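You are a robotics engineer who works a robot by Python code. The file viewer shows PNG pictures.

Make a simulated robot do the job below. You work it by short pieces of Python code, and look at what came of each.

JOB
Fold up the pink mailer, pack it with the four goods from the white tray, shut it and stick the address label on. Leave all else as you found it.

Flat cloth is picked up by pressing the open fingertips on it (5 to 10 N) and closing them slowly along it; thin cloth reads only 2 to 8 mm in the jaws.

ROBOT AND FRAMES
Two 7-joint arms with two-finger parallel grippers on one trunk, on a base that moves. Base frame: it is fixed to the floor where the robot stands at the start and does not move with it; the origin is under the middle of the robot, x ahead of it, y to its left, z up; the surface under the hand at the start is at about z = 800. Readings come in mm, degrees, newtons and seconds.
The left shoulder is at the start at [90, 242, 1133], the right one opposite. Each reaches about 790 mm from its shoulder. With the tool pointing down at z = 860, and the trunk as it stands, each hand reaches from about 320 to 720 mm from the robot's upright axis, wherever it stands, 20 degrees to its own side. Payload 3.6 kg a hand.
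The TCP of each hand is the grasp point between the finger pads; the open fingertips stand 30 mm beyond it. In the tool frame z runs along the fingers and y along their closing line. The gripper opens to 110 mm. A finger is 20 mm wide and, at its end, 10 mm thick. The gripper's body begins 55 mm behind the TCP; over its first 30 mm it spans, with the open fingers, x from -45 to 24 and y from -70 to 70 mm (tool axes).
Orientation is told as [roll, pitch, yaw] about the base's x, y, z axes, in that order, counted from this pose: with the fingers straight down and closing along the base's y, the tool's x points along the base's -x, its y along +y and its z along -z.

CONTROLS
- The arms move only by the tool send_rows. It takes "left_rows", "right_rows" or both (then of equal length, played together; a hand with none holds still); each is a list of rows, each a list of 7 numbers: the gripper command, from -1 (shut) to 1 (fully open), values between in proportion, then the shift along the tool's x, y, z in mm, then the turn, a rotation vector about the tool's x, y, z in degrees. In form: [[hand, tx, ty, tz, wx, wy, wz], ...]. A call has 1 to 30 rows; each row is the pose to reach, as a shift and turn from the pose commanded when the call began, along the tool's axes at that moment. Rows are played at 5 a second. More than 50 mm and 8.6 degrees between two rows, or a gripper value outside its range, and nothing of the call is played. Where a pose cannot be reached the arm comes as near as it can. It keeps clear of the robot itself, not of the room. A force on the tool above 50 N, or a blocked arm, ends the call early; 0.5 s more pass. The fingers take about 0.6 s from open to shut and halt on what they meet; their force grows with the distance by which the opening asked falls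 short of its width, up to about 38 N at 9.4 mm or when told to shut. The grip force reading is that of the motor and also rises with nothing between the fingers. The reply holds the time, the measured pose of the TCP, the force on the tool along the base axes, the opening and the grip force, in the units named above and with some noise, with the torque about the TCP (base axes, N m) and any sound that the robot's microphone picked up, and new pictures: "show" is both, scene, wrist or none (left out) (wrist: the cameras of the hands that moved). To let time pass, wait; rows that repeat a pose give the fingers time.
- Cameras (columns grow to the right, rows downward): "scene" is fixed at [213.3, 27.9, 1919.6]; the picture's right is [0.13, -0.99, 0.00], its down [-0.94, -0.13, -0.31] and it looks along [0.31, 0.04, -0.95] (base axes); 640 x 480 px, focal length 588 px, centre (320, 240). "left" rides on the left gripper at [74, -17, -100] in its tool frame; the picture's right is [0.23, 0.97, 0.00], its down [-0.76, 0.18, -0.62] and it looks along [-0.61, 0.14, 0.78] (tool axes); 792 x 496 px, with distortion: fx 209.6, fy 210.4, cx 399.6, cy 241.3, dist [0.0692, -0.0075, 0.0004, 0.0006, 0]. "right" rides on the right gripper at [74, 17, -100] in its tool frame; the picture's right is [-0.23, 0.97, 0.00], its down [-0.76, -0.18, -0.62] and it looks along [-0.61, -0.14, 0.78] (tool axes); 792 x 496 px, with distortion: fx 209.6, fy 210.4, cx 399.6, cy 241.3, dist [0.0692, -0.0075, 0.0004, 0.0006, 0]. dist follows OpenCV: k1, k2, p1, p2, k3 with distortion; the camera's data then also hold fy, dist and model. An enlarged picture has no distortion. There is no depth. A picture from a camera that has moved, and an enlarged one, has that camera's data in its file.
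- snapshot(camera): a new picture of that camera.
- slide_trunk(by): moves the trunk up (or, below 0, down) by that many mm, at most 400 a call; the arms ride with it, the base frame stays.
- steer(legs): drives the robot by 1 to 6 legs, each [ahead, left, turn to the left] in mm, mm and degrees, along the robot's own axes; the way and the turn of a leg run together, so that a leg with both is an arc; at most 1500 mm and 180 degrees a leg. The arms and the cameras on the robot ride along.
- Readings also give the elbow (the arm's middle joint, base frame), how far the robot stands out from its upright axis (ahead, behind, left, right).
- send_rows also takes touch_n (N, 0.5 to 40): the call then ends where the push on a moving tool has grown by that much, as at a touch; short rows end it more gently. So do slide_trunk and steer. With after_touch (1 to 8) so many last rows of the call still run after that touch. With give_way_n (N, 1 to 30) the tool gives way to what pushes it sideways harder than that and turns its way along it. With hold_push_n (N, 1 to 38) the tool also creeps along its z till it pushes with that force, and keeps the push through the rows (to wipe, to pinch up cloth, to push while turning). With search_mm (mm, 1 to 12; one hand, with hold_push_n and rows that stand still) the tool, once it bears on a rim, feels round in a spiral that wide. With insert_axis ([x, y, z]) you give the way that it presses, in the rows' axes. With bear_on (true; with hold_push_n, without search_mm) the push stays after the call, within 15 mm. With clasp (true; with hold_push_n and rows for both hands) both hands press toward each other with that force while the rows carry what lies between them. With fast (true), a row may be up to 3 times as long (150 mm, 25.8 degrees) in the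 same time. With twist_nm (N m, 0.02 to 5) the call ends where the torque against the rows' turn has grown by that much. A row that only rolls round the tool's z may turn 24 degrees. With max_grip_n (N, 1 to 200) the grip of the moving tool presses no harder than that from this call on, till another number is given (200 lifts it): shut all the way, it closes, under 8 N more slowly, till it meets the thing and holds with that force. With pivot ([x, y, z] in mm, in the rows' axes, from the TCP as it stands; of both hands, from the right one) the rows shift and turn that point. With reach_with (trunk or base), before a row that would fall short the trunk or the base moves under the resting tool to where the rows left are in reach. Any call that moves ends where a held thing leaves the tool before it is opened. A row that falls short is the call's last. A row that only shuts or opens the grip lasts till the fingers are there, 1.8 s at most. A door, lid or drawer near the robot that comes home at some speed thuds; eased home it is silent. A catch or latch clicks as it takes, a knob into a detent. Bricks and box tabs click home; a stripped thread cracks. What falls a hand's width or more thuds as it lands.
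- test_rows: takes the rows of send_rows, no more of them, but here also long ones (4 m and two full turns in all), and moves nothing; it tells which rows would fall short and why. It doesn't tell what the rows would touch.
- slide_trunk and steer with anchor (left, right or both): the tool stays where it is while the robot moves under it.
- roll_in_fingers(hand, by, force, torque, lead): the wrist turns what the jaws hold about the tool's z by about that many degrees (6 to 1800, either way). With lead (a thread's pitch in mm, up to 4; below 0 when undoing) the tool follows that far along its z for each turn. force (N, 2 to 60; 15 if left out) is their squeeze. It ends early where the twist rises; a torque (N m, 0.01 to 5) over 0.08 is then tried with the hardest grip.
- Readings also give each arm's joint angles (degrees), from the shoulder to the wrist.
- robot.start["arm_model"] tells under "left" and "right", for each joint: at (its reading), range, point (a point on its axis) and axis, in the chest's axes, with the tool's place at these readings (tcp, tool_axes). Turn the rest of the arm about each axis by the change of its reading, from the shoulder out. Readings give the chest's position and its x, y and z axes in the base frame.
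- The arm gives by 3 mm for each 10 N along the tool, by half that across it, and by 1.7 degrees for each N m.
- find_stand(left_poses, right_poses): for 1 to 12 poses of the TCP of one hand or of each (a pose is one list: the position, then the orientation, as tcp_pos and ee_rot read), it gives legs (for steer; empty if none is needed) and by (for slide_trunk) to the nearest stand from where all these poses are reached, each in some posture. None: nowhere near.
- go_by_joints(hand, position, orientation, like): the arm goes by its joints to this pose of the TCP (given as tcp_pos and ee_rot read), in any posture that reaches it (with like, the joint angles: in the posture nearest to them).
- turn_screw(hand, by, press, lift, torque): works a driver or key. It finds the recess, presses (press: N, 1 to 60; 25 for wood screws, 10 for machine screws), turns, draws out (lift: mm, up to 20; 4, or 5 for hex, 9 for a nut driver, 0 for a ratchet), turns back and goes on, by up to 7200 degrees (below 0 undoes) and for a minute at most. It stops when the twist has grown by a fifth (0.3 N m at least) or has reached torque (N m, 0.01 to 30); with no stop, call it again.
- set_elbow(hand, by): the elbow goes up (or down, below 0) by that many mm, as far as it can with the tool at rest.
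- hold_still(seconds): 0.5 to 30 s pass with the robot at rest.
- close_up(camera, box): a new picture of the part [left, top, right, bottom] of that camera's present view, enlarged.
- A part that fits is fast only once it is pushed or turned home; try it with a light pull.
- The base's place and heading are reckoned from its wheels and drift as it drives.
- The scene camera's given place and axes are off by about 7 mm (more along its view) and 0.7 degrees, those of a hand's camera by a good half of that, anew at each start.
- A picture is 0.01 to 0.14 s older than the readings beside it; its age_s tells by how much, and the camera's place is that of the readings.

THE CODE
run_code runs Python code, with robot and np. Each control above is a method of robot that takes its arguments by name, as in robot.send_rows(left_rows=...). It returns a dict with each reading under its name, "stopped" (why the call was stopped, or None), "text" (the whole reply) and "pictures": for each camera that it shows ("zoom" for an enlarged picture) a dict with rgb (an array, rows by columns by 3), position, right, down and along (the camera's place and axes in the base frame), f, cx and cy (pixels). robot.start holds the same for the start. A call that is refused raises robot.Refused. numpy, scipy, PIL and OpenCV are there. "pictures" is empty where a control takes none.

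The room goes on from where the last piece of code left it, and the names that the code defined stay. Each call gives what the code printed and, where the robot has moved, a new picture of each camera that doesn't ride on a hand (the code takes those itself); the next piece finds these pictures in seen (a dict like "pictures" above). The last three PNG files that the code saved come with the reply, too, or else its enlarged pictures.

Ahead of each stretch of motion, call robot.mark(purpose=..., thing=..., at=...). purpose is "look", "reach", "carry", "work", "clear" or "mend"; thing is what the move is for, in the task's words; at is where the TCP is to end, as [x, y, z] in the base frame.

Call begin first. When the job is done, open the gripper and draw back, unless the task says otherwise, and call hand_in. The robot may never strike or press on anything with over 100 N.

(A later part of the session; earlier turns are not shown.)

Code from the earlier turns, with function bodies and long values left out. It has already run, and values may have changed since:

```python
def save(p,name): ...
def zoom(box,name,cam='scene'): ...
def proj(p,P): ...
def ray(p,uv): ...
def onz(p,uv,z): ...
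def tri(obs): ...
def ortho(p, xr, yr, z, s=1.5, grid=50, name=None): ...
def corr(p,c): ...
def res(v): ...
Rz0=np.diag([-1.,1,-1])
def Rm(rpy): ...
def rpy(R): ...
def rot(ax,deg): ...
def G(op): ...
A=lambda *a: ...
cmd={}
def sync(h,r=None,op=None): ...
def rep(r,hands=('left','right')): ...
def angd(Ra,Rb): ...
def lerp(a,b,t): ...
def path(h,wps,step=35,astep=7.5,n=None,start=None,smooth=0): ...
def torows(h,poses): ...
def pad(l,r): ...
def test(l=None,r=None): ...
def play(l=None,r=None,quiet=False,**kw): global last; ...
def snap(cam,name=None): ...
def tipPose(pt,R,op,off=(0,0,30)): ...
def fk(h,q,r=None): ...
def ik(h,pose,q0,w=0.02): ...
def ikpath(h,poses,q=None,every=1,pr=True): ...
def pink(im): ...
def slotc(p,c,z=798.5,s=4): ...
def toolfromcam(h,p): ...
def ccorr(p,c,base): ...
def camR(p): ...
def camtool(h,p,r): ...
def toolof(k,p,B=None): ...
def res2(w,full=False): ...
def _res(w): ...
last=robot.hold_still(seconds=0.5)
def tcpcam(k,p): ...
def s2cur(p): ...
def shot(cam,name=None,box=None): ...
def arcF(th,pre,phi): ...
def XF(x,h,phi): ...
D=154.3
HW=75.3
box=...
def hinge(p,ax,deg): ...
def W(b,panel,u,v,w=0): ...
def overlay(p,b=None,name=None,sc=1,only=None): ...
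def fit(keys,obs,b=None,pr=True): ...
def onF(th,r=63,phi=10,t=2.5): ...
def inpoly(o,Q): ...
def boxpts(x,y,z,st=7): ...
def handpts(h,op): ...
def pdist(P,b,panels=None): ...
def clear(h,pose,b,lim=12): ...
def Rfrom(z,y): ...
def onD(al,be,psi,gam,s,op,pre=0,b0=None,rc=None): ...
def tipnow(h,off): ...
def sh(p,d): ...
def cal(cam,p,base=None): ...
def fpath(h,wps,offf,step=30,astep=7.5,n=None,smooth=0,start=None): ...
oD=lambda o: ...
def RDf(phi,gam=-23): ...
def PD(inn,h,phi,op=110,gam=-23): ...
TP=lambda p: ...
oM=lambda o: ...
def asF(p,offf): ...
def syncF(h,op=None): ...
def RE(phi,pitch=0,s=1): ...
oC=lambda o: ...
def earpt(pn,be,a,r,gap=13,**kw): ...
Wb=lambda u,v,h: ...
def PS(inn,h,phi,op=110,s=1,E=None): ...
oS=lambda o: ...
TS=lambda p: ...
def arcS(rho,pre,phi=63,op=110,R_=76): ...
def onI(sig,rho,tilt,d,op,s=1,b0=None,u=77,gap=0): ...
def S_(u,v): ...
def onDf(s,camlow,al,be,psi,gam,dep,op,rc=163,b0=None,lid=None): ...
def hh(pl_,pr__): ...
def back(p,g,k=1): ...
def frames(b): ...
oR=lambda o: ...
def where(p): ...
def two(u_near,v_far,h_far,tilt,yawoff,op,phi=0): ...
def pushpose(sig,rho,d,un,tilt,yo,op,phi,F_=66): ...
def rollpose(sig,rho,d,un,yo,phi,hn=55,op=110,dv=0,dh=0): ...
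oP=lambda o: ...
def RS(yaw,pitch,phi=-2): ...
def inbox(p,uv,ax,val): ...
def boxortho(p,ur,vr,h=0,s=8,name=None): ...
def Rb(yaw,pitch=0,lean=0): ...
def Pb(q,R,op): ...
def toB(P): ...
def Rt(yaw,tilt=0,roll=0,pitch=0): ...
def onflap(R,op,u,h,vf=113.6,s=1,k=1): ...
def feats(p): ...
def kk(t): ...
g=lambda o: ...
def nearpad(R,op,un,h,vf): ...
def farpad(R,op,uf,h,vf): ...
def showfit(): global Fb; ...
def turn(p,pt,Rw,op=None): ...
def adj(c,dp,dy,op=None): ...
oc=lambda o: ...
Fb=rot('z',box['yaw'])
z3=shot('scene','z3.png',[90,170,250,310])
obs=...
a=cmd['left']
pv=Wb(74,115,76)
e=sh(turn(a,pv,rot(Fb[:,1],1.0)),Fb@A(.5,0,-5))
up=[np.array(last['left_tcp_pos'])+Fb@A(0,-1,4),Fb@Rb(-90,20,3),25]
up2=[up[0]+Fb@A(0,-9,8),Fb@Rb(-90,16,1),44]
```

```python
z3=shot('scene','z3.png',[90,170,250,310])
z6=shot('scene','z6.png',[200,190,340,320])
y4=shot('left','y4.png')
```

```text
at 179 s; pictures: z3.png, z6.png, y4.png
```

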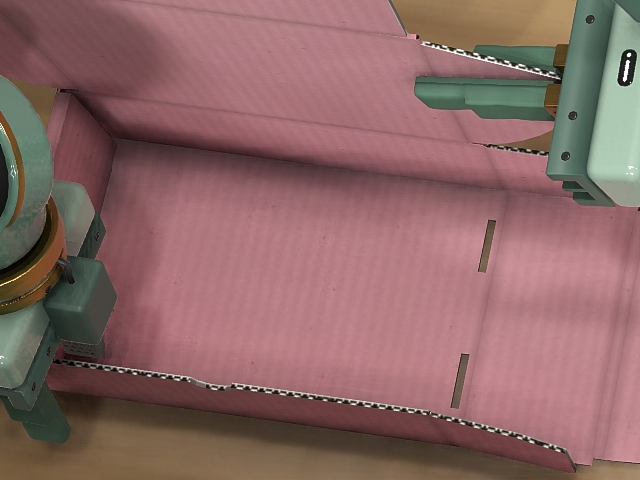

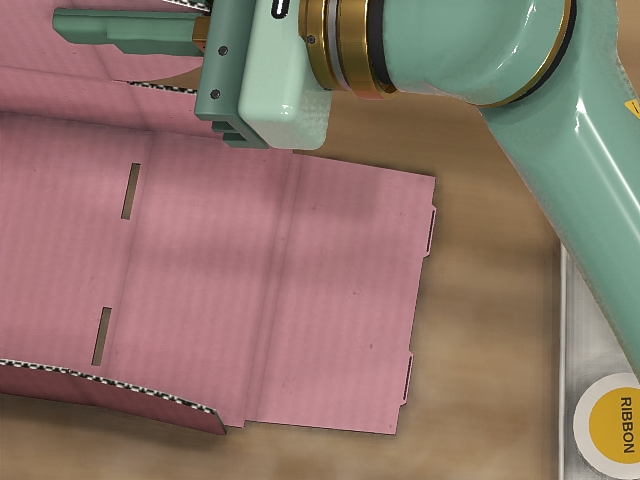

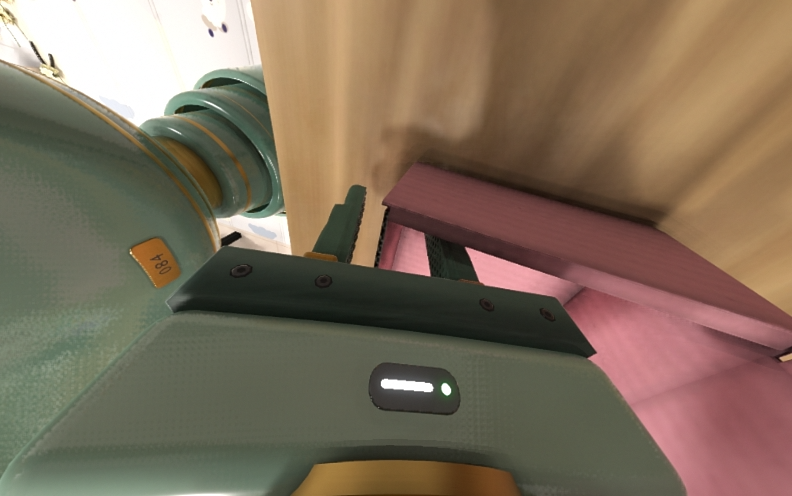

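```python
box.update(sL=90,rL=90,iL=90)
obs=[(z3,(492.5,220),'base',133.4,-114.6),(z3,(482.5,272),'base',102.4,-114.6),(z3,(465,354),'base',51.8,-114.6),(z3,(455,408),'base',20.8,-114.6),
(z3,(125,138),'base',(D-1.3,0),(D-1.3,100)),(z3,(500,189),'base',(D-1.3,0),(D-1.3,100)),
(z3,(90,363),'F',(-HW+1.3,0,1.3),(-HW+1.3,100,1.3)),(z3,(420,410),'F',(-HW+1.3,0,1.3),(-HW+1.3,100,1.3)),
(z3,(90,92),'B',(D+HW-1.3,0,1.3),(D+HW-1.3,100,1.3)),(z3,(475,143),'B',(D+HW-1.3,0,1.3),(D+HW-1.3,100,1.3)),
(z6,(436,177),'base',148.3,-276.3),(z6,(396,434),'base',6,-276.3)]
fit(['x','y','yaw','F','B'],obs);Fb=rot('z',box['yaw'])
box.update(lid=0,dR=0)
def RR(tilt,yaw=0,pitch=0): return Fb@rot('z',yaw+1e-9)@rot('y',pitch+1e-9)@rot('x',tilt+1e-9)@rot('z',-90)@Rz0
FP=np.array([(x,y,z) for x in(-10,10) for y in(-10,10) for z in(31,)])
def earpose(pn,be,a,h,R,gap=0):
    "closed fingertip touching the ear's outer face, a from its crease"
    k=1 if pn=='eFR' else -1;b_=np.radians(be);d=A(k*np.sin(b_),-np.cos(b_),0);n=A(-k*np.cos(b_),-np.sin(b_),0)
    c=A(0 if k>0 else D,-117.5,h)+a*d;Q=(FP-A(0,0,31))@(Fb.T@R).T
    return tipPose(Wb(*(c+n*(1.35+gap-(Q@n).min()))),R,0,(0,0,31))
def earsweep(pn,bs,a=50):
    o=[]
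    for be in bs:
        R=RR(62,0 if pn=='eFR' else np.interp(be,[60,150],[0,-20]));o.append((be,earpose(pn,be,a,42,R)))
    return o
for pn in('eBR','eFR'):
    b0=dict(box,eBR=88) if pn=='eFR' else box
    S_=earsweep(pn,[0,30,60,90,120,150,165])
    for be,p in S_: print(pn,be,toB(p[0]),clear('right',p,dict(b0,**{pn:be}),10))
    ikpath('right',[p for _,p in S_],every=3)
print(np.round(Fb.T@cmd['right'][1],2));print(np.round(Fb.T@RR(76),2))
```

```text
{'x': 419.6, 'y': 383.9, 'yaw': -0.3, 'F': 90.9, 'B': 89.4} max res 0.7
eBR 0 [ 165.7 -194.9   56.6] f+/eBR 8, f-/eBR -1
eBR 30 [ 140.  -194.4   56.6] f+/eBR 7, f-/eBR -1
eBR 60 [ 116.2 -178.9   56.6] f+/eBR 3, f-/eBR -1
eBR 90 [ 101.1 -151.9   56.6] f+/eBR -0, f-/eBR -1
eBR 120 [ 100.3 -126.7   56.6] f+/eBR -1, f-/eBR 1
eBR 150 [ 110.1 -105.6   56.6] body/dR 8, f+/eBR -1, f-/eBR 5
eBR 165 [120.2 -98.1  56.6] body/dR 0, f+/eBR -1, f-/eBR 7
0 [  66   37  -63   68  -76   76 -105] err 0.0 el [315 -77 992] 
3 [ 57  45 -61  95 -82  54 -78] err 0.0 el [ 272 -111  976] 
6 [  56   39  -63   99 -105   39  -44] err 0.0 el [284 -84 959] 
eFR 0 [ -11.3 -194.9   56.6] f+/eFR -1, f-/eFR 9
eFR 30 [  14.3 -194.4   56.6] f+/eFR -1, f-/eFR 8
eFR 60 [  38.1 -178.9   56.6] f+/eFR -1, f-/eFR 4
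eFR 90 [  50.  -150.9   56.6] f+/eFR -1, f-/eFR -1
eFR 120 [  48.5 -128.9   56.6] f+/eFR 3, f-/eFR -1
eFR 150 [  35.7 -107.7   56.6] f+/eFR 6, f-/eFR -1
eFR 165 [ 24.7 -99.7  56.6] f+/eFR 7, f-/F 9, f-/eFR -1
0 [ 46  62 -60 115 -75  51 -85] err 0.0 el [ 200 -173 1004] 
3 [ 55  49 -63 102 -80  55 -82] err 0.0 el [ 255 -128  981] 
6 [ 55  45 -67 108 -89  48 -68] err 0.0 el [ 266 -111  970] 
[[-0.   1.  -0. ]
 [ 0.2  0.   1. ]
 [ 1.   0.  -0.2]]
[[ 0.   1.  -0. ]
 [ 0.2  0.   1. ]
 [ 1.  -0.  -0.2]]
at 179 s; pictures: none, as the robot has not moved
```

```python
sync('right',op=0);c=cmd['right'];zt=c[1][:,2]
e0=earpose('eBR',0,50,42,RR(62),gap=9)
wr=[[c[0]-zt*3,c[1],26],[c[0]-zt*60,c[1],26],tipPose(Wb(168,-192,135),RR(70),10,(0,0,31)),tipPose(Wb(180,-186,75),RR(64),0,(0,0,31)),e0]
Rr=path('right',wr,step=32,smooth=1)
lp=Pb((0.7,88,46),Rb(-90,0,0),30)
L=path('left',[lp],n=3)+[[lp[0],lp[1],0]]*3+[[lp[0]+A(0,0,-2.5),lp[1],0]]
for p in Rr: print(toB(p[0]),round(p[2]),clear('right',p,box,8))
for p in L[:4]: print(toB(p[0]),round(p[2]),clear('left',p,box,5))
robot.mark(purpose='reach',thing='back right ear of the mailer (left hand holds the front wall)',at=list(e0[0]))
play(l=L,r=Rr)
y1=shot('right','y1.png')
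```

```text
[ 153.  -145.7  177.1] 26 f+/lid 7, f+/dR 7
[ 153.7 -168.4  180.9] 26 f+/dR 7
[ 156.7 -191.8  176.5] 24 
[ 162.9 -208.6  159.2] 15 f-/dR 1
[ 169.8 -216.6  134.6] 8 
[ 175.2 -215.5  108. ] 3 
[ 177.  -207.5   81.6] 0 f-/eBR 7
[ 174.7 -194.9   56.6] 0 f-/eBR -1
[ 3.6 91.5 51.5] 39 
[ 2.1 89.8 48.7] 35 
[ 0.7 88.  46. ] 30 
[ 0.7 88.  46. ] 0 f+/F -0, f-/F -0
left joints allow a turn about the tool's z of: [210.0, -150.0] | right joints allow a turn about the tool's z of: [310.0, -60.0] | stops so far: 2, the hardest at 65 N
t 181.3 stopped: None
  left [418.7 474.1 846.3] [  0.1   0.  -90.4] F [0.6 0.7 8.1] T [-0.07, 0.02, 0.03] op 2.6 gf 37.3 J [  71   39  -75  124  109 -122   31] el [ 320  752 1011]
  right [591.9 187.3 860.9] [ -0.4  62.  -90.6] F [-0.7  0.4 -0.7] T [0.02, -0.04, 0.03] op 0.0 gf 23.3 J [  64   40  -60   74  -78   74 -102] el [304 -90 996]
at 181 s; pictures: scene, y1.png
```

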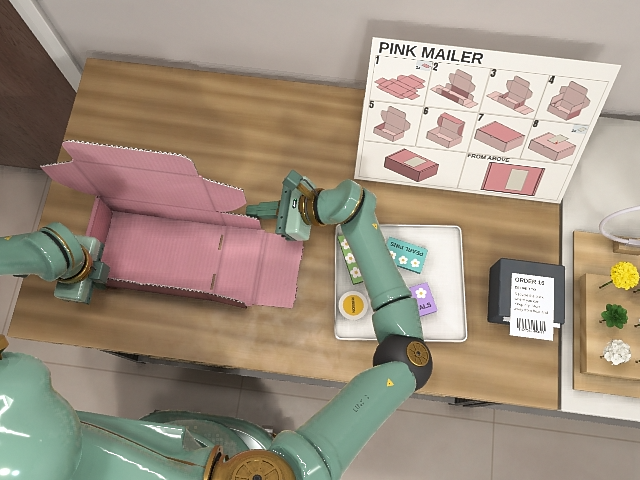

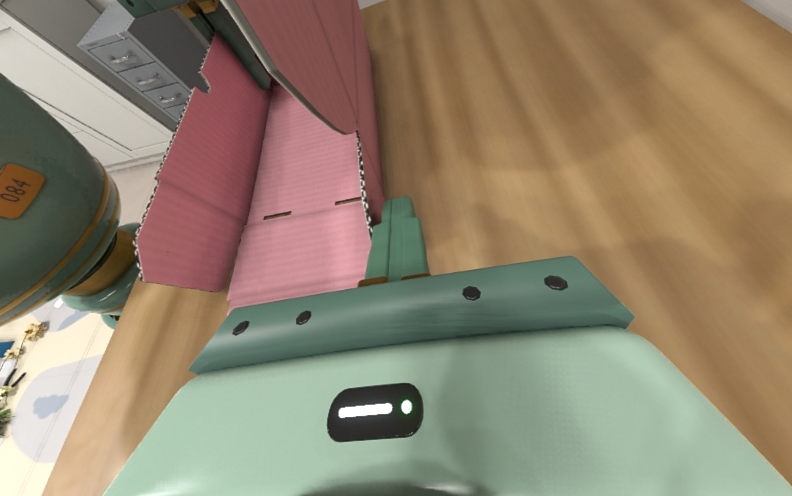

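```python
S_=[p for _,p in earsweep('eBR',[0,18,38,58,78,98,116,132,143,150,150])]
back=[p for _,p in earsweep('eBR',[128,100,75])];back[-1]=sh(back[-1],Fb@A(-8,-8,0))
robot.mark(purpose='work',thing='back right ear of the mailer',at=list(S_[-1][0]))
play(r=S_)
y1=shot('right','y1.png');z3=shot('scene','z3.png',[150,170,290,310])
overlay(y1,dict(box,eBR=150),name='y1.png',only=['base','eBR','eFR','B','F']);
```

```text
right joints allow a turn about the tool's z of: [260.0, -130.0] | stops so far: 2, the hardest at 65 N
t 183.7 stopped: None
  left [418.5 474.2 846.3] [  0.    0.2 -90.1] F [0.8 2.2 7.3] T [-0.67, 0.0, 0.15] op 2.6 gf 38.2 J [  71   39  -75  124  109 -122   31] el [ 318  751 1012]
  right [527.7 278.6 858.5] [   0.    62.2 -110.1] F [-1.9  0.5 -0.1] T [0.0, 0.02, 0.04] op 0.0 gf 24.1 J [  55   44  -65  107 -108   36  -37] el [ 269 -106  968]
at 184 s; pictures: scene, z3.png, y1.png
```

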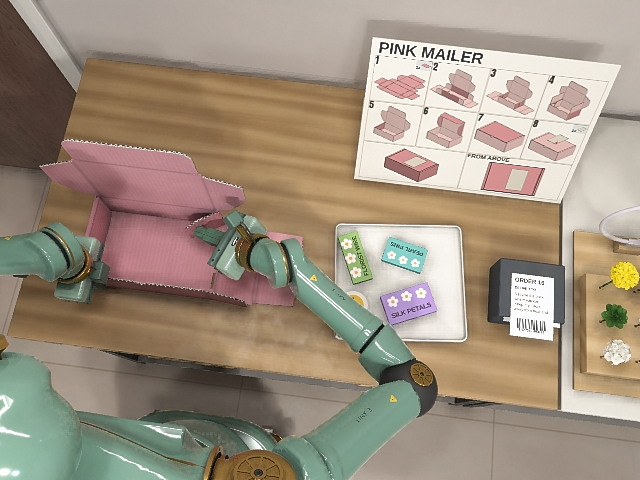

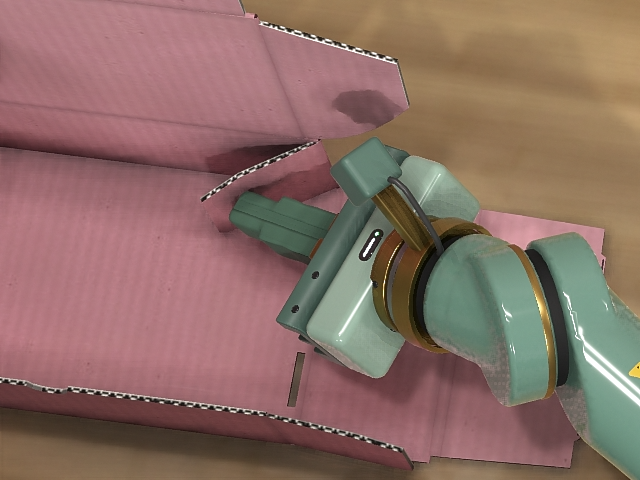

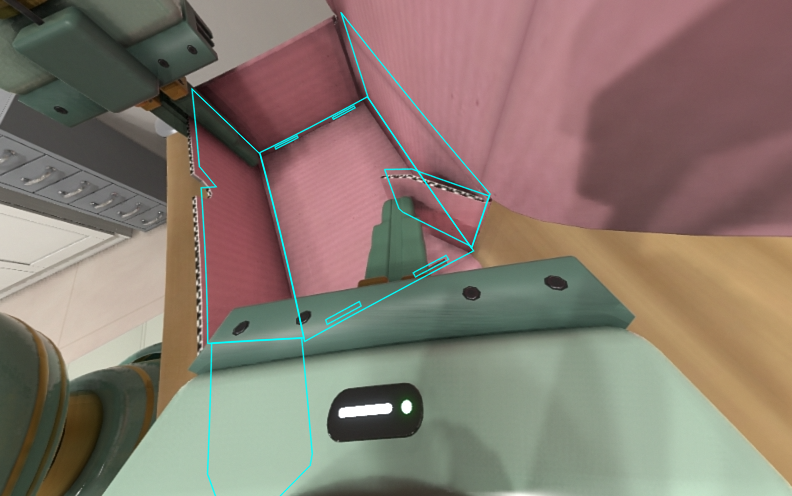

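```python
G1=shot('scene','g1.png',[330,220,470,345])
fit(['eBR'],[(z3,(202,199),'eBR',212.3,-190,-1.3),(z3,(232,177),'eBR',224.8,-165,-1.3)],b=dict(box,eBR=147))
robot.mark(purpose='clear',thing='back right ear of the mailer',at=list(back[-1][0]))
play(r=back)
z3=shot('scene','z3.png',[150,170,290,310]);y1=shot('right','y1.png')
overlay(y1,dict(box,eBR=90),name='y1.png',only=['base','eBR','eFR','B','F']);
```

```text
{'eBR': 149.4} max res 3.6
right joints allow a turn about the tool's z of: [320.0, -80.0] | stops so far: 2, the hardest at 65 N
t 185.5 stopped: None
  left [418.5 474.1 846.3] [  0.1   0.2 -90.4] F [ 0.5 -0.6  7.7] T [0.28, 0.02, 0.04] op 2.6 gf 38.2 J [  72   39  -75  124  109 -122   31] el [ 321  749 1011]
  right [515.4 211.1 858.2] [  0.3  61.6 -93.2] F [ 0.3  0.2 -0.5] T [-0.01, 0.02, -0.01] op 0.0 gf 23.9 J [ 56  50 -60  99 -80  56 -83] el [ 256 -129  987]
at 186 s; pictures: scene, g1.png, z3.png, y1.png
```

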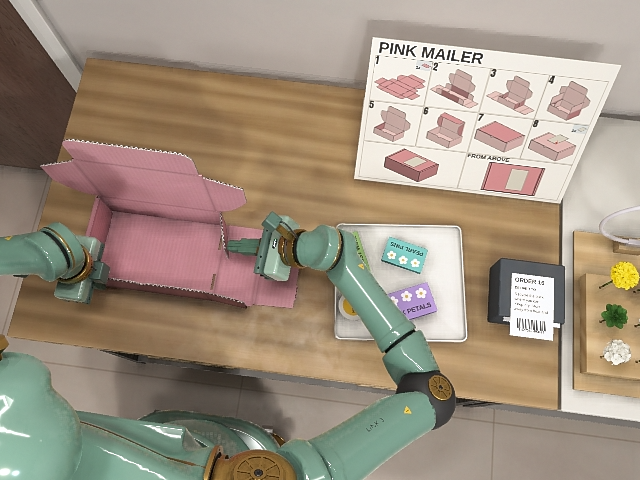

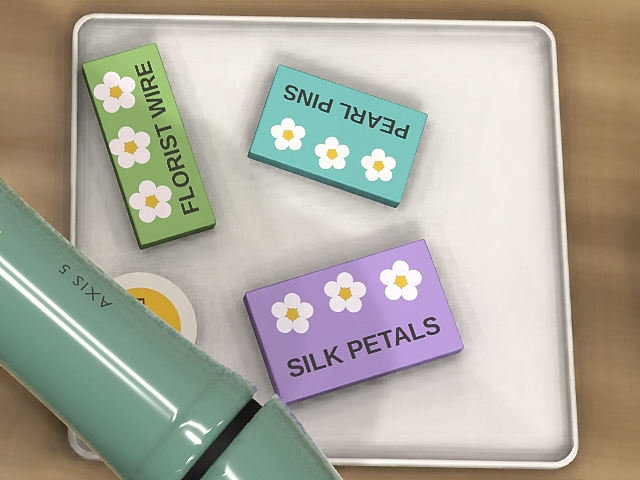

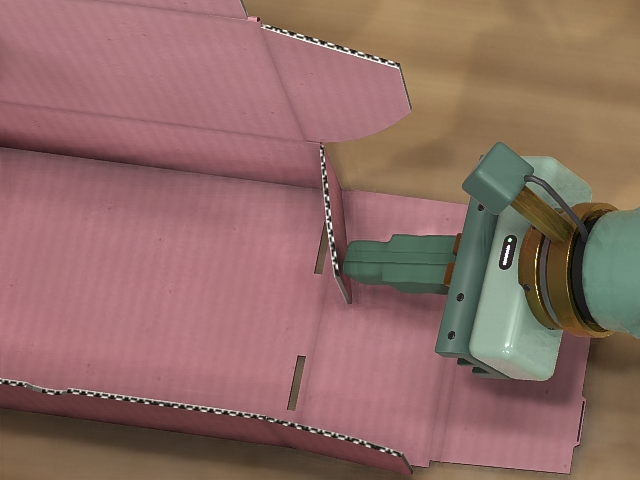

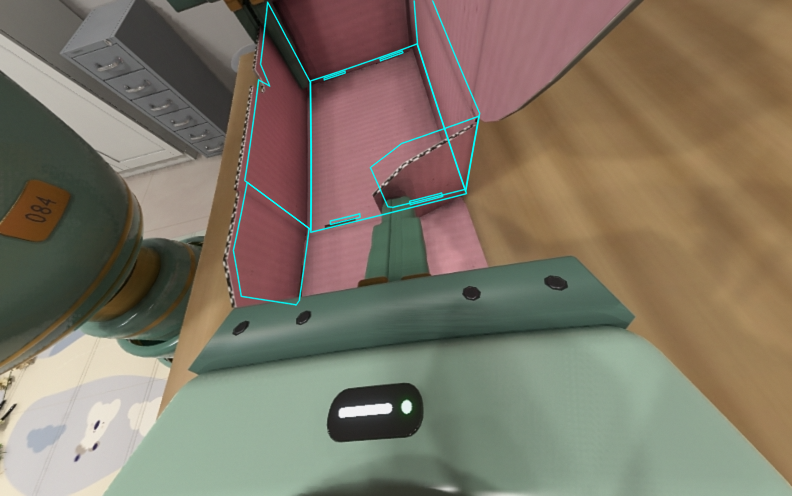

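```python
z7=shot('scene','z7.png',[210,205,255,265])
for uv,h in(((321,145),72),((333,262),66),((343,296),56)): print(inbox(z3,uv,2,h))
print(inbox(z3,(343,191),2,1.6),inbox(z3,(351,303),2,3))
def earsweep(pn,bs,a=50):
    o=[]
    for be in bs:
        R=RR(np.interp(be,[120,170],[62,66]),0 if pn=='eFR' else np.interp(be,[60,150,172],[0,-20,-27]));o.append((be,earpose(pn,be,np.interp(be,[130,170],[a,a+6]),40,R)))
    return o
for pn in('eBR','eFR'):
    S_=earsweep(pn,[150,165,174])
    for be,p in S_: print(pn,be,toB(p[0]),clear('right',p,dict(box,**{'eBR':85,pn:be}),10))
    ikpath('right',[p for _,p in S_],every=3)
```

```text
[ 154.8 -122.    72. ]
[  91. -140.   66.]
[  75.4 -147.    56. ]
[ 152.4 -124.2    1.6] [  85.7 -141.7    3. ]
eBR 150 [ 108.6 -103.4   53.4] f+/eBR -1, f-/eBR 5
eBR 165 [116.9 -92.8  52.8] body/dR 7, f+/eBR -1, f-/eBR 7
eBR 174 [123.7 -88.3  52.6] body/dR 5, f+/B 8, f+/eBR -1, f-/eBR 7
0 [  51   39  -58  101 -104   39  -47] err 0.0 el [266 -88 945] 
2 [  48   35  -56  101 -118   35  -33] err 0.0 el [265 -70 928] 
eFR 150 [  37.  -105.6   53.4] f+/eFR 6, f-/eFR -1
eFR 165 [ 26.  -95.5  52.8] f+/eFR 7, f-/F 10, f-/eFR -1
eFR 174 [ 17.5 -91.4  52.6] f+/eFR 8, f-/F 1, f-/eFR -1
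0 [ 53  44 -64 104 -84  50 -75] err 0.0 el [ 262 -107  962] 
2 [ 51  44 -64 108 -86  46 -72] err 0.0 el [ 256 -107  955]
at 186 s; pictures: z7.png
```

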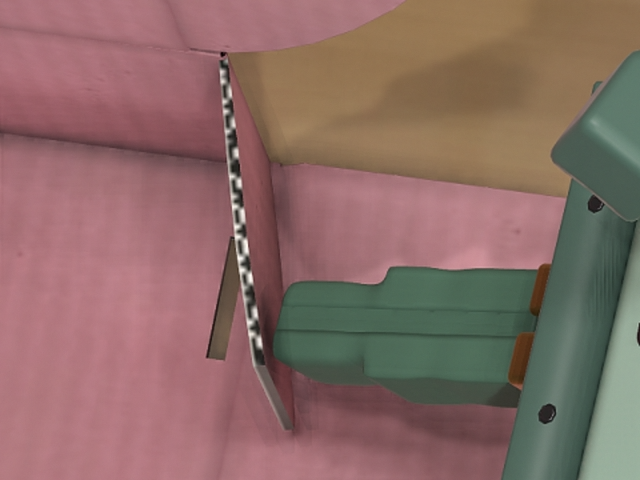

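```python
obs=[(z3,(318.5,274),'base',102.4,-114.6),(z3,(301.5,356),'base',51.8,-114.6),(z3,(291.5,410),'base',20.8,-114.6),
(z3,(10,148),'base',(D-1.3,0),(D-1.3,100)),(z3,(310,186),'base',(D-1.3,0),(D-1.3,100)),
(z3,(10,377),'F',(-HW+1.3,0,1.3),(-HW+1.3,100,1.3)),(z3,(260,408),'F',(-HW+1.3,0,1.3),(-HW+1.3,100,1.3)),
(z3,(10,103),'B',(D+HW-1.3,0,1.3),(D+HW-1.3,100,1.3)),(z3,(300,140),'B',(D+HW-1.3,0,1.3),(D+HW-1.3,100,1.3)),
(z3,(570,473),'base',6,-276.3)]
b1=dict(box);fit(['x','y','yaw','F','B'],obs,b=b1)
z8=shot('scene','z8.png',[70,170,320,330]);overlay(z8,name='z8.png',only=['base','sR','iR','B','F']);
```

```text
{'x': 418.5, 'y': 379.1, 'yaw': 0.0, 'F': 92.0, 'B': 87.8} max res 0.8
at 186 s; pictures: z8.png
```

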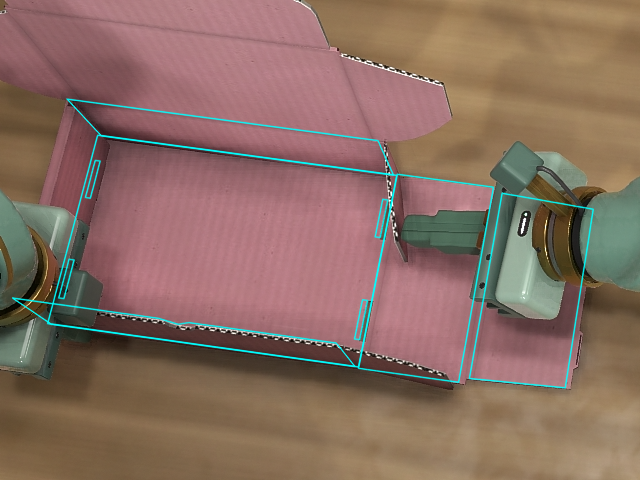

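```python
box.update(x=418.5,y=379.1,yaw=0.0,F=90.5,B=88.5);Fb=rot('z',1e-9)
S_=[p for _,p in earsweep('eBR',[95,120,143,160,170,175,175])]
robot.mark(purpose='work',thing='back right ear of the mailer',at=list(S_[-1][0]))
play(r=S_)
z3=shot('scene','z3.png',[150,170,290,310]);y1=shot('right','y1.png',[330,100,520,260])
```

```text
right joints allow a turn about the tool's z of: [250.0, -220.0] | stops so far: 2, the hardest at 65 N
t 187.9 stopped: None
  left [418.7 474.1 846.3] [  0.    0.3 -90.2] F [-0.6 -0.7  8.2] T [0.17, -0.01, 0.13] op 2.6 gf 37.9 J [  72   39  -75  124  109 -122   32] el [ 321  749 1011]
  right [540.9 292.8 853.7] [   0.3   66.3 -116.5] F [-0.7 -0.7  0.2] T [0.0, 0.0, 0.03] op 0.0 gf 23.8 J [  52   41  -64  107 -121   28  -22] el [268 -92 950]
at 188 s; pictures: scene, z3.png, y1.png
```

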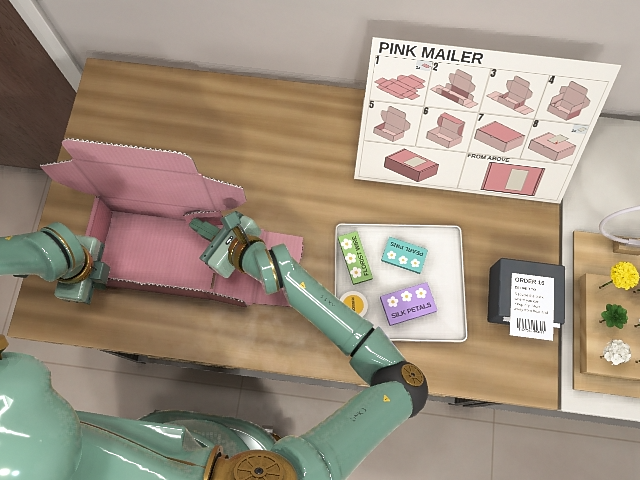

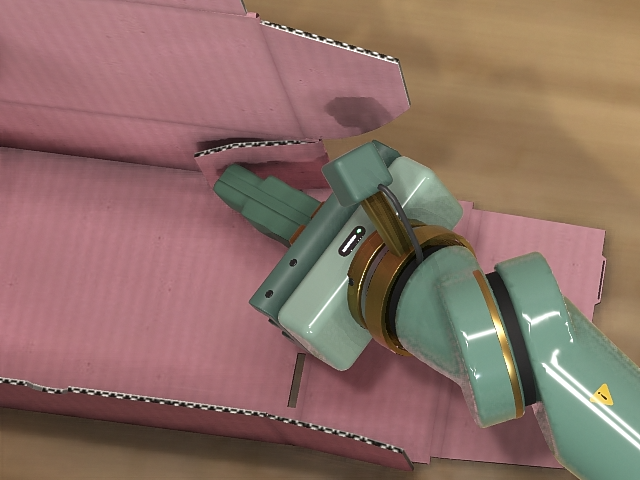

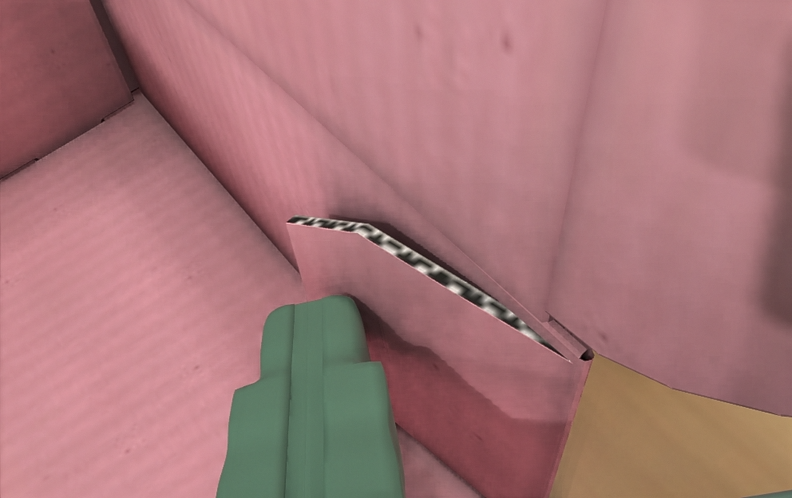

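```python
print(inbox(z3,(196,156),2,56),inbox(z3,(228,146),2,68),inbox(z3,(321,141),2,72))
c=cmd['right'];e=sh(c,Fb@A(7.5,0,0))
back=[p for _,p in earsweep('eBR',[160,130,100,75])];back[-1]=sh(back[-1],Fb@A(-14,-8,0))
play(r=[e,e],quiet=True);print(last['right_ft_force']);z3=shot('scene',None,[150,170,290,310]);save(z3,'z3.png')
robot.mark(purpose='clear',thing='back right ear of the mailer',at=list(back[-1][0]))
play(r=path('right',back,step=30))
z7=shot('scene','z7.png',[205,205,255,265])
```

```text
[144.9 -46.3  56. ] [149.1 -66.1  68. ] [ 157.6 -117.5   72. ]
right joints allow a turn about the tool's z of: [250.0, -220.0] | stops so far: 2, the hardest at 65 N
[-2.4, 1.1, -0.8]
right joints allow a turn about the tool's z of: [320.0, -80.0] | stops so far: 2, the hardest at 65 N
t 190.3 stopped: None
  left [418.7 474.  846.2] [  0.1   0.5 -90.5] F [-0.1 -0.7  8.6] T [0.29, -0.07, 0.0] op 2.6 gf 38.2 J [  72   39  -75  124  109 -122   31] el [ 321  749 1011]
  right [509.6 205.9 853.7] [  0.6  61.8 -92.8] F [ 0.2 -0.9 -0.6] T [-0.01, 0.01, 0.05] op 0.0 gf 24.0 J [ 56  52 -63 100 -76  54 -85] el [ 252 -137  993]
at 190 s; pictures: scene, z3.png, z7.png
```

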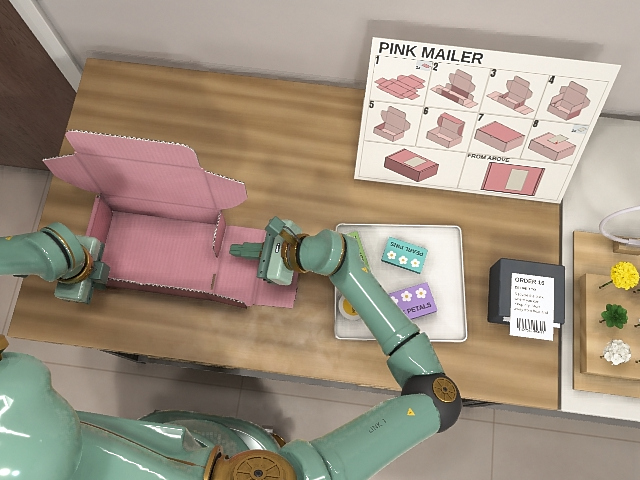

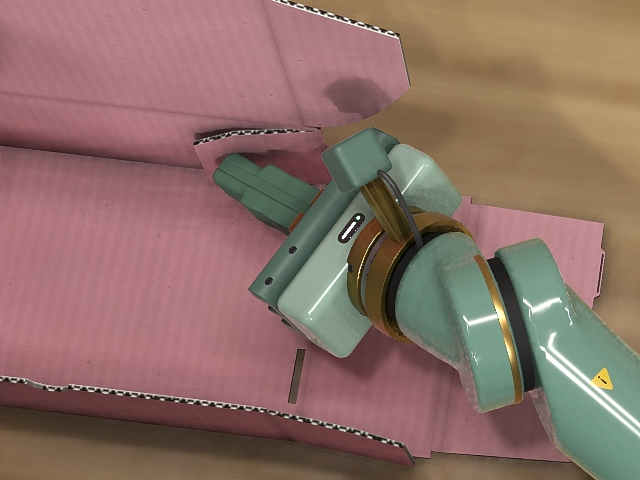

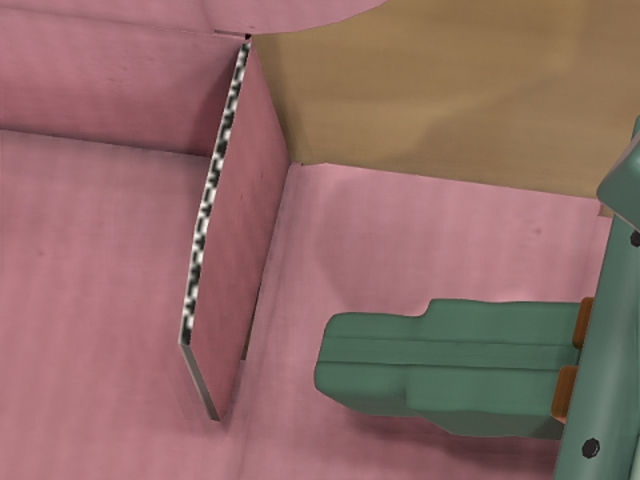

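```python
z3=shot('scene',None,[150,170,290,310]);save(z3,'z3.png')
print(inbox(z7,(289,167),2,1.6),inbox(z7,(219,420),2,7),inbox(z7,(245,42),2,72),inbox(z7,(184,344),2,70),inbox(z7,(244,360),2,0))
y1=shot('right','y1.png',[300,60,540,260])
```

```text
[ 152.4 -119.     1.6] [  83.8 -115.1    7. ] [ 159.5 -117.8   72. ] [  84.6 -117.1   70. ] [ 101.7 -116.8    0. ]
at 190 s; pictures: z3.png, y1.png
```

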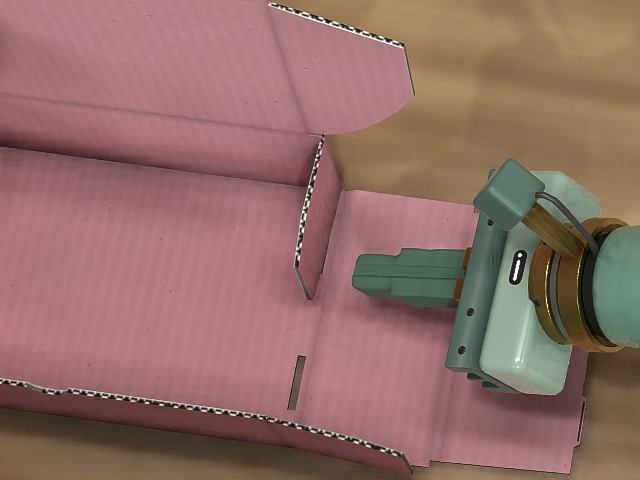

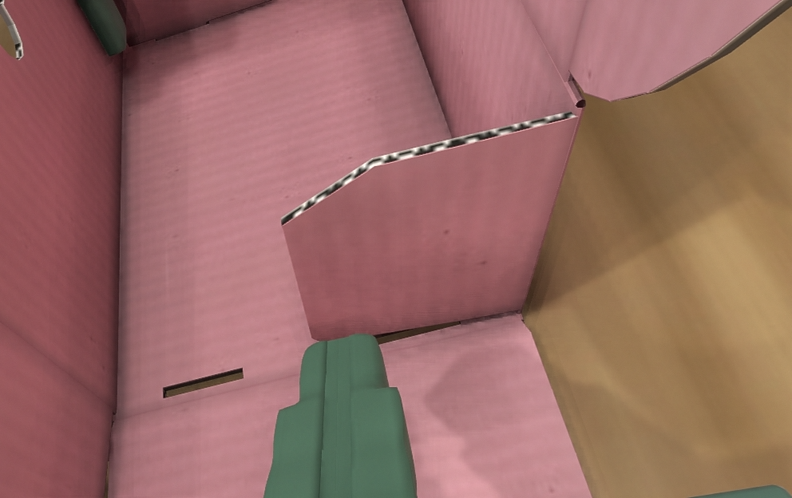

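```python
box.update(eBR=93,B=86,eFR=-6)
def earsweep(pn,bs,a=50):
    o=[]
    for be in bs:
        R=RR(np.interp(be,[120,170],[62,66]),np.interp(be,[100,170],[0,16]));o.append((be,earpose(pn,be,np.interp(be,[130,170],[a,a+6]),40,R)))
    return o
tp=lambda u,v,h,R=None:tipPose(Wb(u,v,h),RR(62) if R is None else R,0,(0,0,31))
e0=earpose('eFR',-6,50,40,RR(62),gap=6)
app=path('right',[tp(60,-185,42),tp(20,-210,44),tp(-25,-208,44),tp(-32,-185,42),e0],step=28,smooth=1)
for p in app: print(toB(p[0]),clear('right',p,box,8))
S_=earsweep('eFR',[10,32,54,76,98,118,137,153,165,172,172])
for be,p in S_[-4:]: print(be,toB(p[0]),clear('right',p,dict(box,eFR=be),8),hh(cmd['left'],p))
ikpath('right',app+[p for _,p in S_],every=4);
```

```text
[  75.  -194.6   55.6] 
[  55.8 -213.    56.7] 
[  33.8 -227.1   57.7] 
[   9.2 -234.5   58.4] 
[ -13.7 -231.4   58.2] 
[ -25.2 -215.8   56.8] f+/eFR 5
[ -22.9 -192.7   54.6] f+/eFR -1
153 [  40.7 -102.6   53.3] f+/eFR 6, f-/eFR -1 128
165 [ 33.2 -94.5  52.8] f+/eFR 7, f-/eFR -1 121
172 [ 27.6 -91.   52.6] f+/eFR 7, f-/eFR -1 118
172 [ 27.6 -91.   52.6] f+/eFR 7, f-/eFR -1 118
0 [ 56  52 -62  95 -73  60 -93] err 0.0 el [ 250 -139  995] 
4 [ 46  68 -60 112 -67  54 -96] err 0.0 el [ 183 -188 1028] 
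8 [ 51  59 -63 108 -73  54 -90] err 0.0 el [ 217 -163 1005] 
12 [ 58  46 -67  99 -78  57 -86] err 0.0 el [ 272 -114  984] 
16 [ 60  39 -69  94 -75  67 -98] err 0.0 el [292 -82 971] 
17 [ 60  39 -69  94 -75  67 -98] err 0.0 el [292 -82 971]
at 190 s; pictures: none, as the robot has not moved
```

```python
robot.mark(purpose='work',thing='front right ear of the mailer',at=list(S_[-1][1][0]))
play(r=app+[p for _,p in S_])
z3=shot('scene','z3.png',[150,215,270,315]);y1=shot('right','y1.png',[280,100,470,260])
```

```text
right joints allow a turn about the tool's z of: [320.0, -70.0] | stops so far: 2, the hardest at 65 N
t 194.2 stopped: None
  left [418.6 474.2 846.2] [  0.1   0.3 -90.5] F [ 0.2 -0.7  6.9] T [0.23, 0.0, -0.04] op 2.6 gf 38.0 J [  71   39  -75  124  109 -122   31] el [ 319  749 1010]
  right [444.2 290.5 853.8] [  0.9  65.7 -73.2] F [ 1.4 -0.7  0.3] T [0.02, -0.02, 0.01] op 0.0 gf 23.2 J [ 58  41 -69 100 -77  63 -94] el [284 -93 973]
at 194 s; pictures: scene, z3.png, y1.png
```

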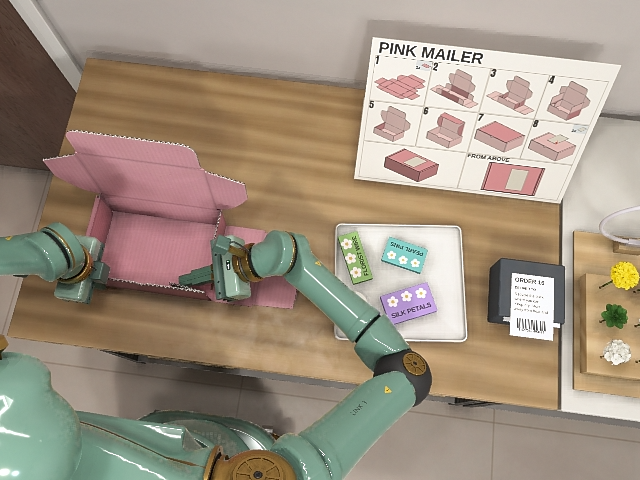

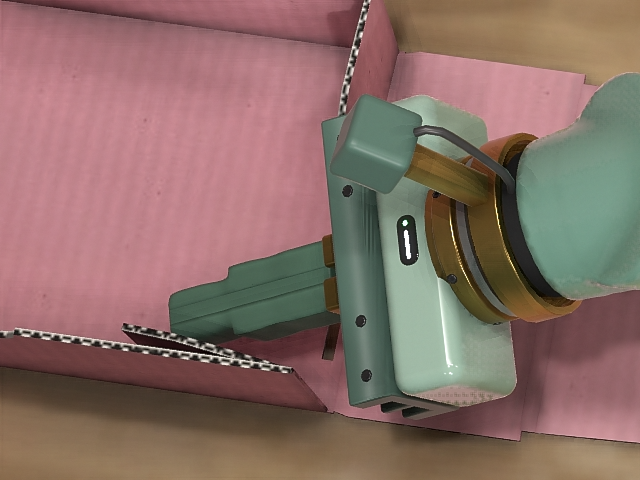

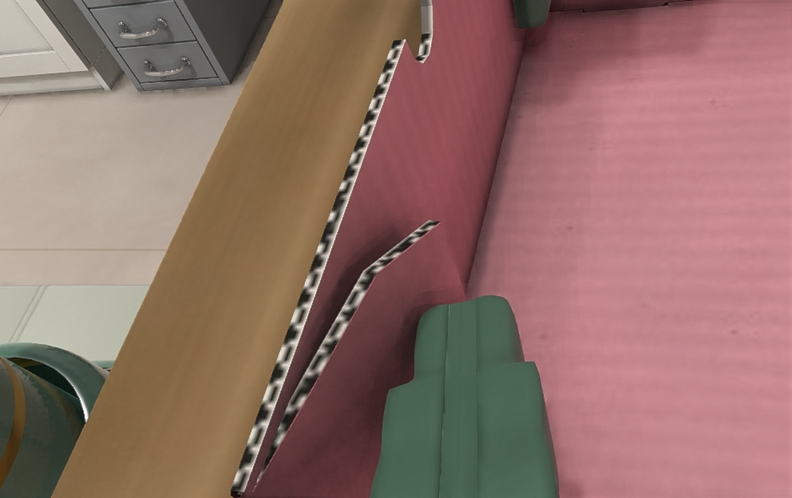

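```python
a_=inbox(y1,(368,272),2,69);b_=inbox(y1,(258,488),2,72);c_=inbox(y1,(318,270),2,74);d_=inbox(y1,(240,488),2,74)
an=lambda p,q:np.degrees(np.arctan2(p[0]-q[0],p[1]-q[1]));print(a_,b_,c_,d_,180-(an(a_,b_)-an(c_,d_)))
back=[p for _,p in earsweep('eFR',[155,128,100,75])];back[-1]=sh(back[-1],Fb@A(16,-14,0))
robot.mark(purpose='clear',thing='front right ear of the mailer',at=list(back[-1][0]))
play(r=path('right',back,step=30))
z7=shot('scene','z7.png',[195,200,255,305]);y1=shot('right','y1.png',[240,60,540,280])
```

```text
[  3.1 -69.5  69. ] [  -2.4 -115.6   72. ] [ -4.  -73.4  74. ] [  -4.1 -116.7   74. ] 173.32875927671648
right joints allow a turn about the tool's z of: [320.0, -80.0] | stops so far: 2, the hardest at 65 N
t 195.4 stopped: None
  left [418.7 474.1 846.2] [  0.1   0.3 -90.4] F [-0.1 -1.4  7.4] T [0.25, -0.04, 0.02] op 2.6 gf 38.0 J [  71   39  -75  124  109 -122   31] el [ 319  749 1010]
  right [478.5 197.6 855.3] [  0.   61.7 -89.9] F [ 0.2 -0.1  0.9] T [-0.03, 0.04, 0.03] op 0.0 gf 24.0 J [ 54  55 -63 104 -75  56 -87] el [ 238 -148  996]
at 195 s; pictures: scene, z7.png, y1.png
```

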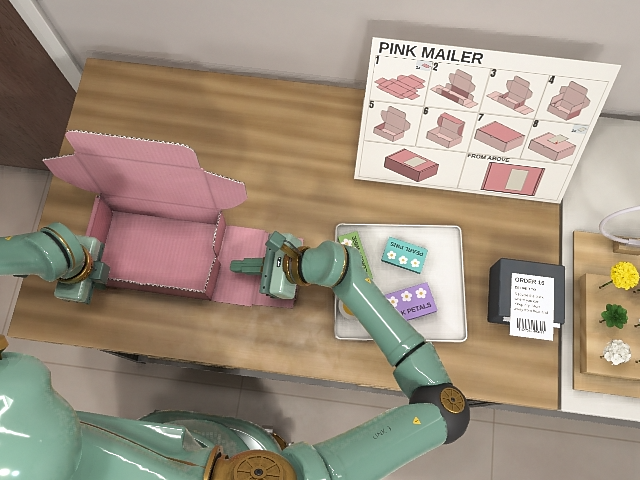

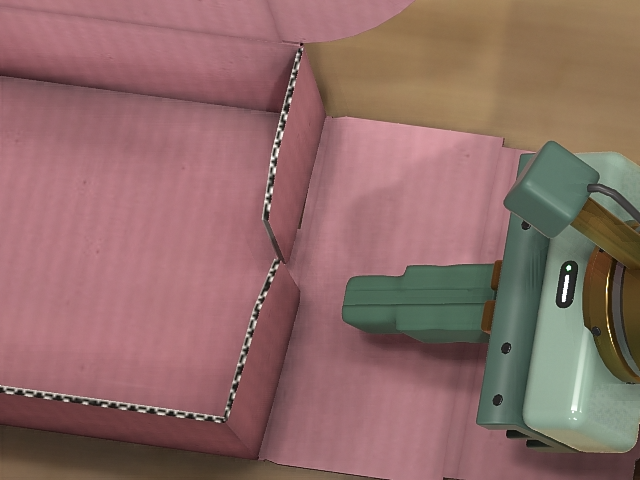

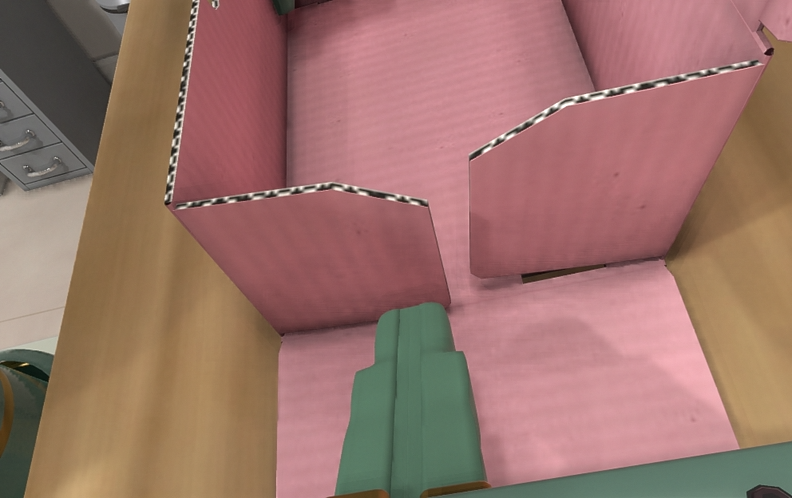

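```python
print(inbox(z7,(261,458),2,1.6),inbox(z7,(299,288),2,2),inbox(z7,(304,195),2,0),inbox(y1,(281,333),2,1.6),inbox(y1,(450,305),2,3),inbox(y1,(521,283),2,0))
box.update(eFR=86)
def chain(sig,r1,r2,d):
    "(v,h) of the right flap's outer face, d from its crease, and its outer normal"
    e=lambda a:A(-np.cos(np.radians(a)),np.sin(np.radians(a)))
    ph=sig+r1+r2;n=e(ph-90);return A(-121,-1.35)+75.1*e(sig)+7*e(sig+r1)+d*e(ph)+1.35*n,n
def sidepose(sig,r1,r2,d,tilt,u=77,pitch=0,gap=0):
    q,n=chain(sig,r1,r2,d);R=RR(tilt,0,pitch);Q=(np.array([(x,y,0) for x in(-9,9) for y in(-9,9)]))@(Fb.T@R).T
    k=np.argmin(Q[:,1:]@n);cq=q+n*gap-Q[k,1:]
    return tipPose(Wb(u,*cq),R,0,(0,0,31))
def rolled(p,deg,pitch=0):
    return turn(turn(p,Wb(0,0,-1.35),rot(Fb[:,1],pitch+1e-9)),Wb(0,122.3,-2.7),rot(Fb[:,0],-deg+1e-9))
print('edge at 8 deg',toB(turn([Wb(77,-279,-2.7),np.eye(3),0],Wb(0,122.3,-2.7),rot(Fb[:,0],-8))[0]))
ST=[(25,6,6,48,55),(40,10,10,48,55),(55,10,10,48,54),(70,10,10,47,52),(84,10,10,46,48),(90,25,15,45,43),(90,55,15,45,35),(90,85,20,45,25),(90,88,42,46,14),(90,85,66,50,6),(90,78,90,56,1),(90,72,106,60,-1)]
for s_ in ST:
    p=sidepose(*s_);b_=dict(box,sR=s_[0],rR=s_[1],iR=s_[2]);print(s_,toB(p[0]+p[1]@A(0,0,31)),clear('right',p,b_,8),hh(cmd['left'],p))
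```

```text
[  -0.3 -119.8    1.6] [  74.9 -122.     2. ] [ 116.9 -116.     0. ] [  -5.5 -117.4    1.6] [  66.8 -121.7    3. ] [  95.9 -116.1    0. ]
edge at 8 deg [  77.  -275.1   53.2]
(25, 6, 6, 48, 55) [  77.  -239.4   54.4] f+/iR -1, f-/iR -1 284
(40, 10, 10, 48, 55) [  77.  -213.4   85.8] f+/iR -1, f-/iR -1 256
(55, 10, 10, 48, 54) [  77.  -186.1  105.2] f+/iR -1, f-/iR -1 228
(70, 10, 10, 47, 52) [  77.  -154.8  116. ] f+/iR -1, f-/iR -1 197
(84, 10, 10, 46, 48) [  77.  -124.6  118.6] f+/iR -1, f-/iR -1 166
(90, 25, 15, 45, 43) [ 77.  -96.7 109.3] f+/iR -1, f-/iR -1 138
(90, 55, 15, 45, 35) [ 77.  -66.1  99.6] f+/iR -1, f-/iR -1 107
(90, 85, 20, 45, 25) [ 77.  -62.1  67.8] f+/iR -0, f-/iR -0 90
(90, 88, 42, 46, 14) [ 77.  -69.2  47.6] f+/iR -1, f-/iR -1 62
(90, 85, 66, 50, 6) [ 77.  -79.7  32.2] f+/iR -1, f-/iR -1 50
(90, 78, 90, 56, 1) [ 77.  -92.2  20.9] f+/iR -1, f-/iR -1 51
(90, 72, 106, 60, -1) [  77.  -101.9   15.8] f+/eBR 2, f+/rR 3, f+/iR -1, f-/eBR 6, f-/rR 3, f-/iR -1 55
at 195 s; pictures: none, as the robot has not moved
```

```python
L0=[cmd['left'][0].copy(),cmd['left'][1].copy(),0]
R55=RR(55)
Rr=path('right',[tp(66,-215,50,RR(60)),tp(74,-275,50,RR(57)),tp(77,-298,38,R55),tp(77,-294,25,R55),tp(77,-274,23,R55),tp(77,-254,26,R55),tp(77,-246,40,R55),sidepose(25,6,6,48,55),sidepose(40,10,10,48,55),sidepose(55,10,10,48,54)],n=1)
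wp=[tp(64,-195,48,RR(61)),tp(70,-240,52,RR(59)),tp(75,-282,48,RR(57)),tp(77,-299,36,R55),tp(77,-297,25,R55),tp(77,-288,23,R55),tp(77,-272,23,R55),tp(77,-254,26,R55),tp(77,-246,40,R55),sidepose(25,6,6,48,55),sidepose(33,9,9,48,55),sidepose(44,10,10,48,55),sidepose(55,10,10,48,54)]
rl=[0,0,0,2,6,8,8,8,6,3,1,0,0]
L=[sh(rolled(L0,a),(0,0,2.5*min(1,a/4))) for a in rl]
test(l=L,r=wp)
for p in wp[2:8]: print(toB(p[0]),'housing',np.round(p[0]+p[1]@A(-45,0,-60)))
```

```text
every row is in reach
[  75.  -308.    64.9] housing [494.  -4. 861.]
[  77.  -324.4   53.8] housing [496. -20. 852.]
[  77.  -322.4   42.8] housing [496. -18. 841.]
[  77.  -313.4   40.8] housing [496.  -9. 839.]
[  77.  -297.4   40.8] housing [496.   7. 839.]
[  77.  -279.4   43.8] housing [496.  25. 842.]
at 195 s; pictures: scene
```

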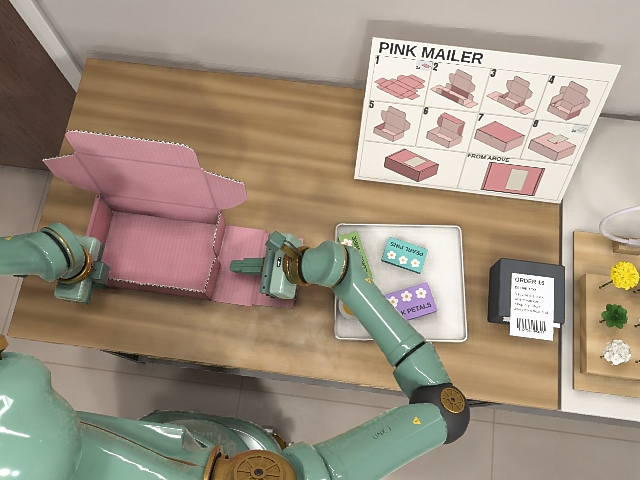

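```python
robot.mark(purpose='reach',thing='right side flap of the mailer (left hand tips the box)',at=list(wp[5][0]))
play(l=L[:6],r=wp[:6])
y1=shot('right','y1.png');z7=shot('scene','z7.png',[200,190,380,330])
overlay(y1,dict(box,roll=0),name='y1o.png',only=['base','iR']);
for uv in(): pass
```

```text
left joints allow a turn about the tool's z of: [210.0, -160.0] | right joints allow a turn about the tool's z of: [290.0, -60.0] | stops so far: 2, the hardest at 65 N
t 197.1 stopped: None
  left [418.2 481.5 849.7] [  0.   -7.8 -90.4] F [ 0.2 -0.3 -0.6] T [0.11, 0.09, -0.01] op 2.6 gf 38.5 J [  65   44  -67  126  106 -115   22] el [ 291  772 1000]
  right [494.9  66.3 843.2] [ -0.3  54.8 -90.3] F [0.8 0.2 0.3] T [-0.01, 0.02, 0.0] op 0.0 gf 24.2 J [  55   65  -61   92  -73   73 -108] el [ 211 -179 1033]
at 197 s; pictures: scene, y1.png, z7.png, y1o.png
```

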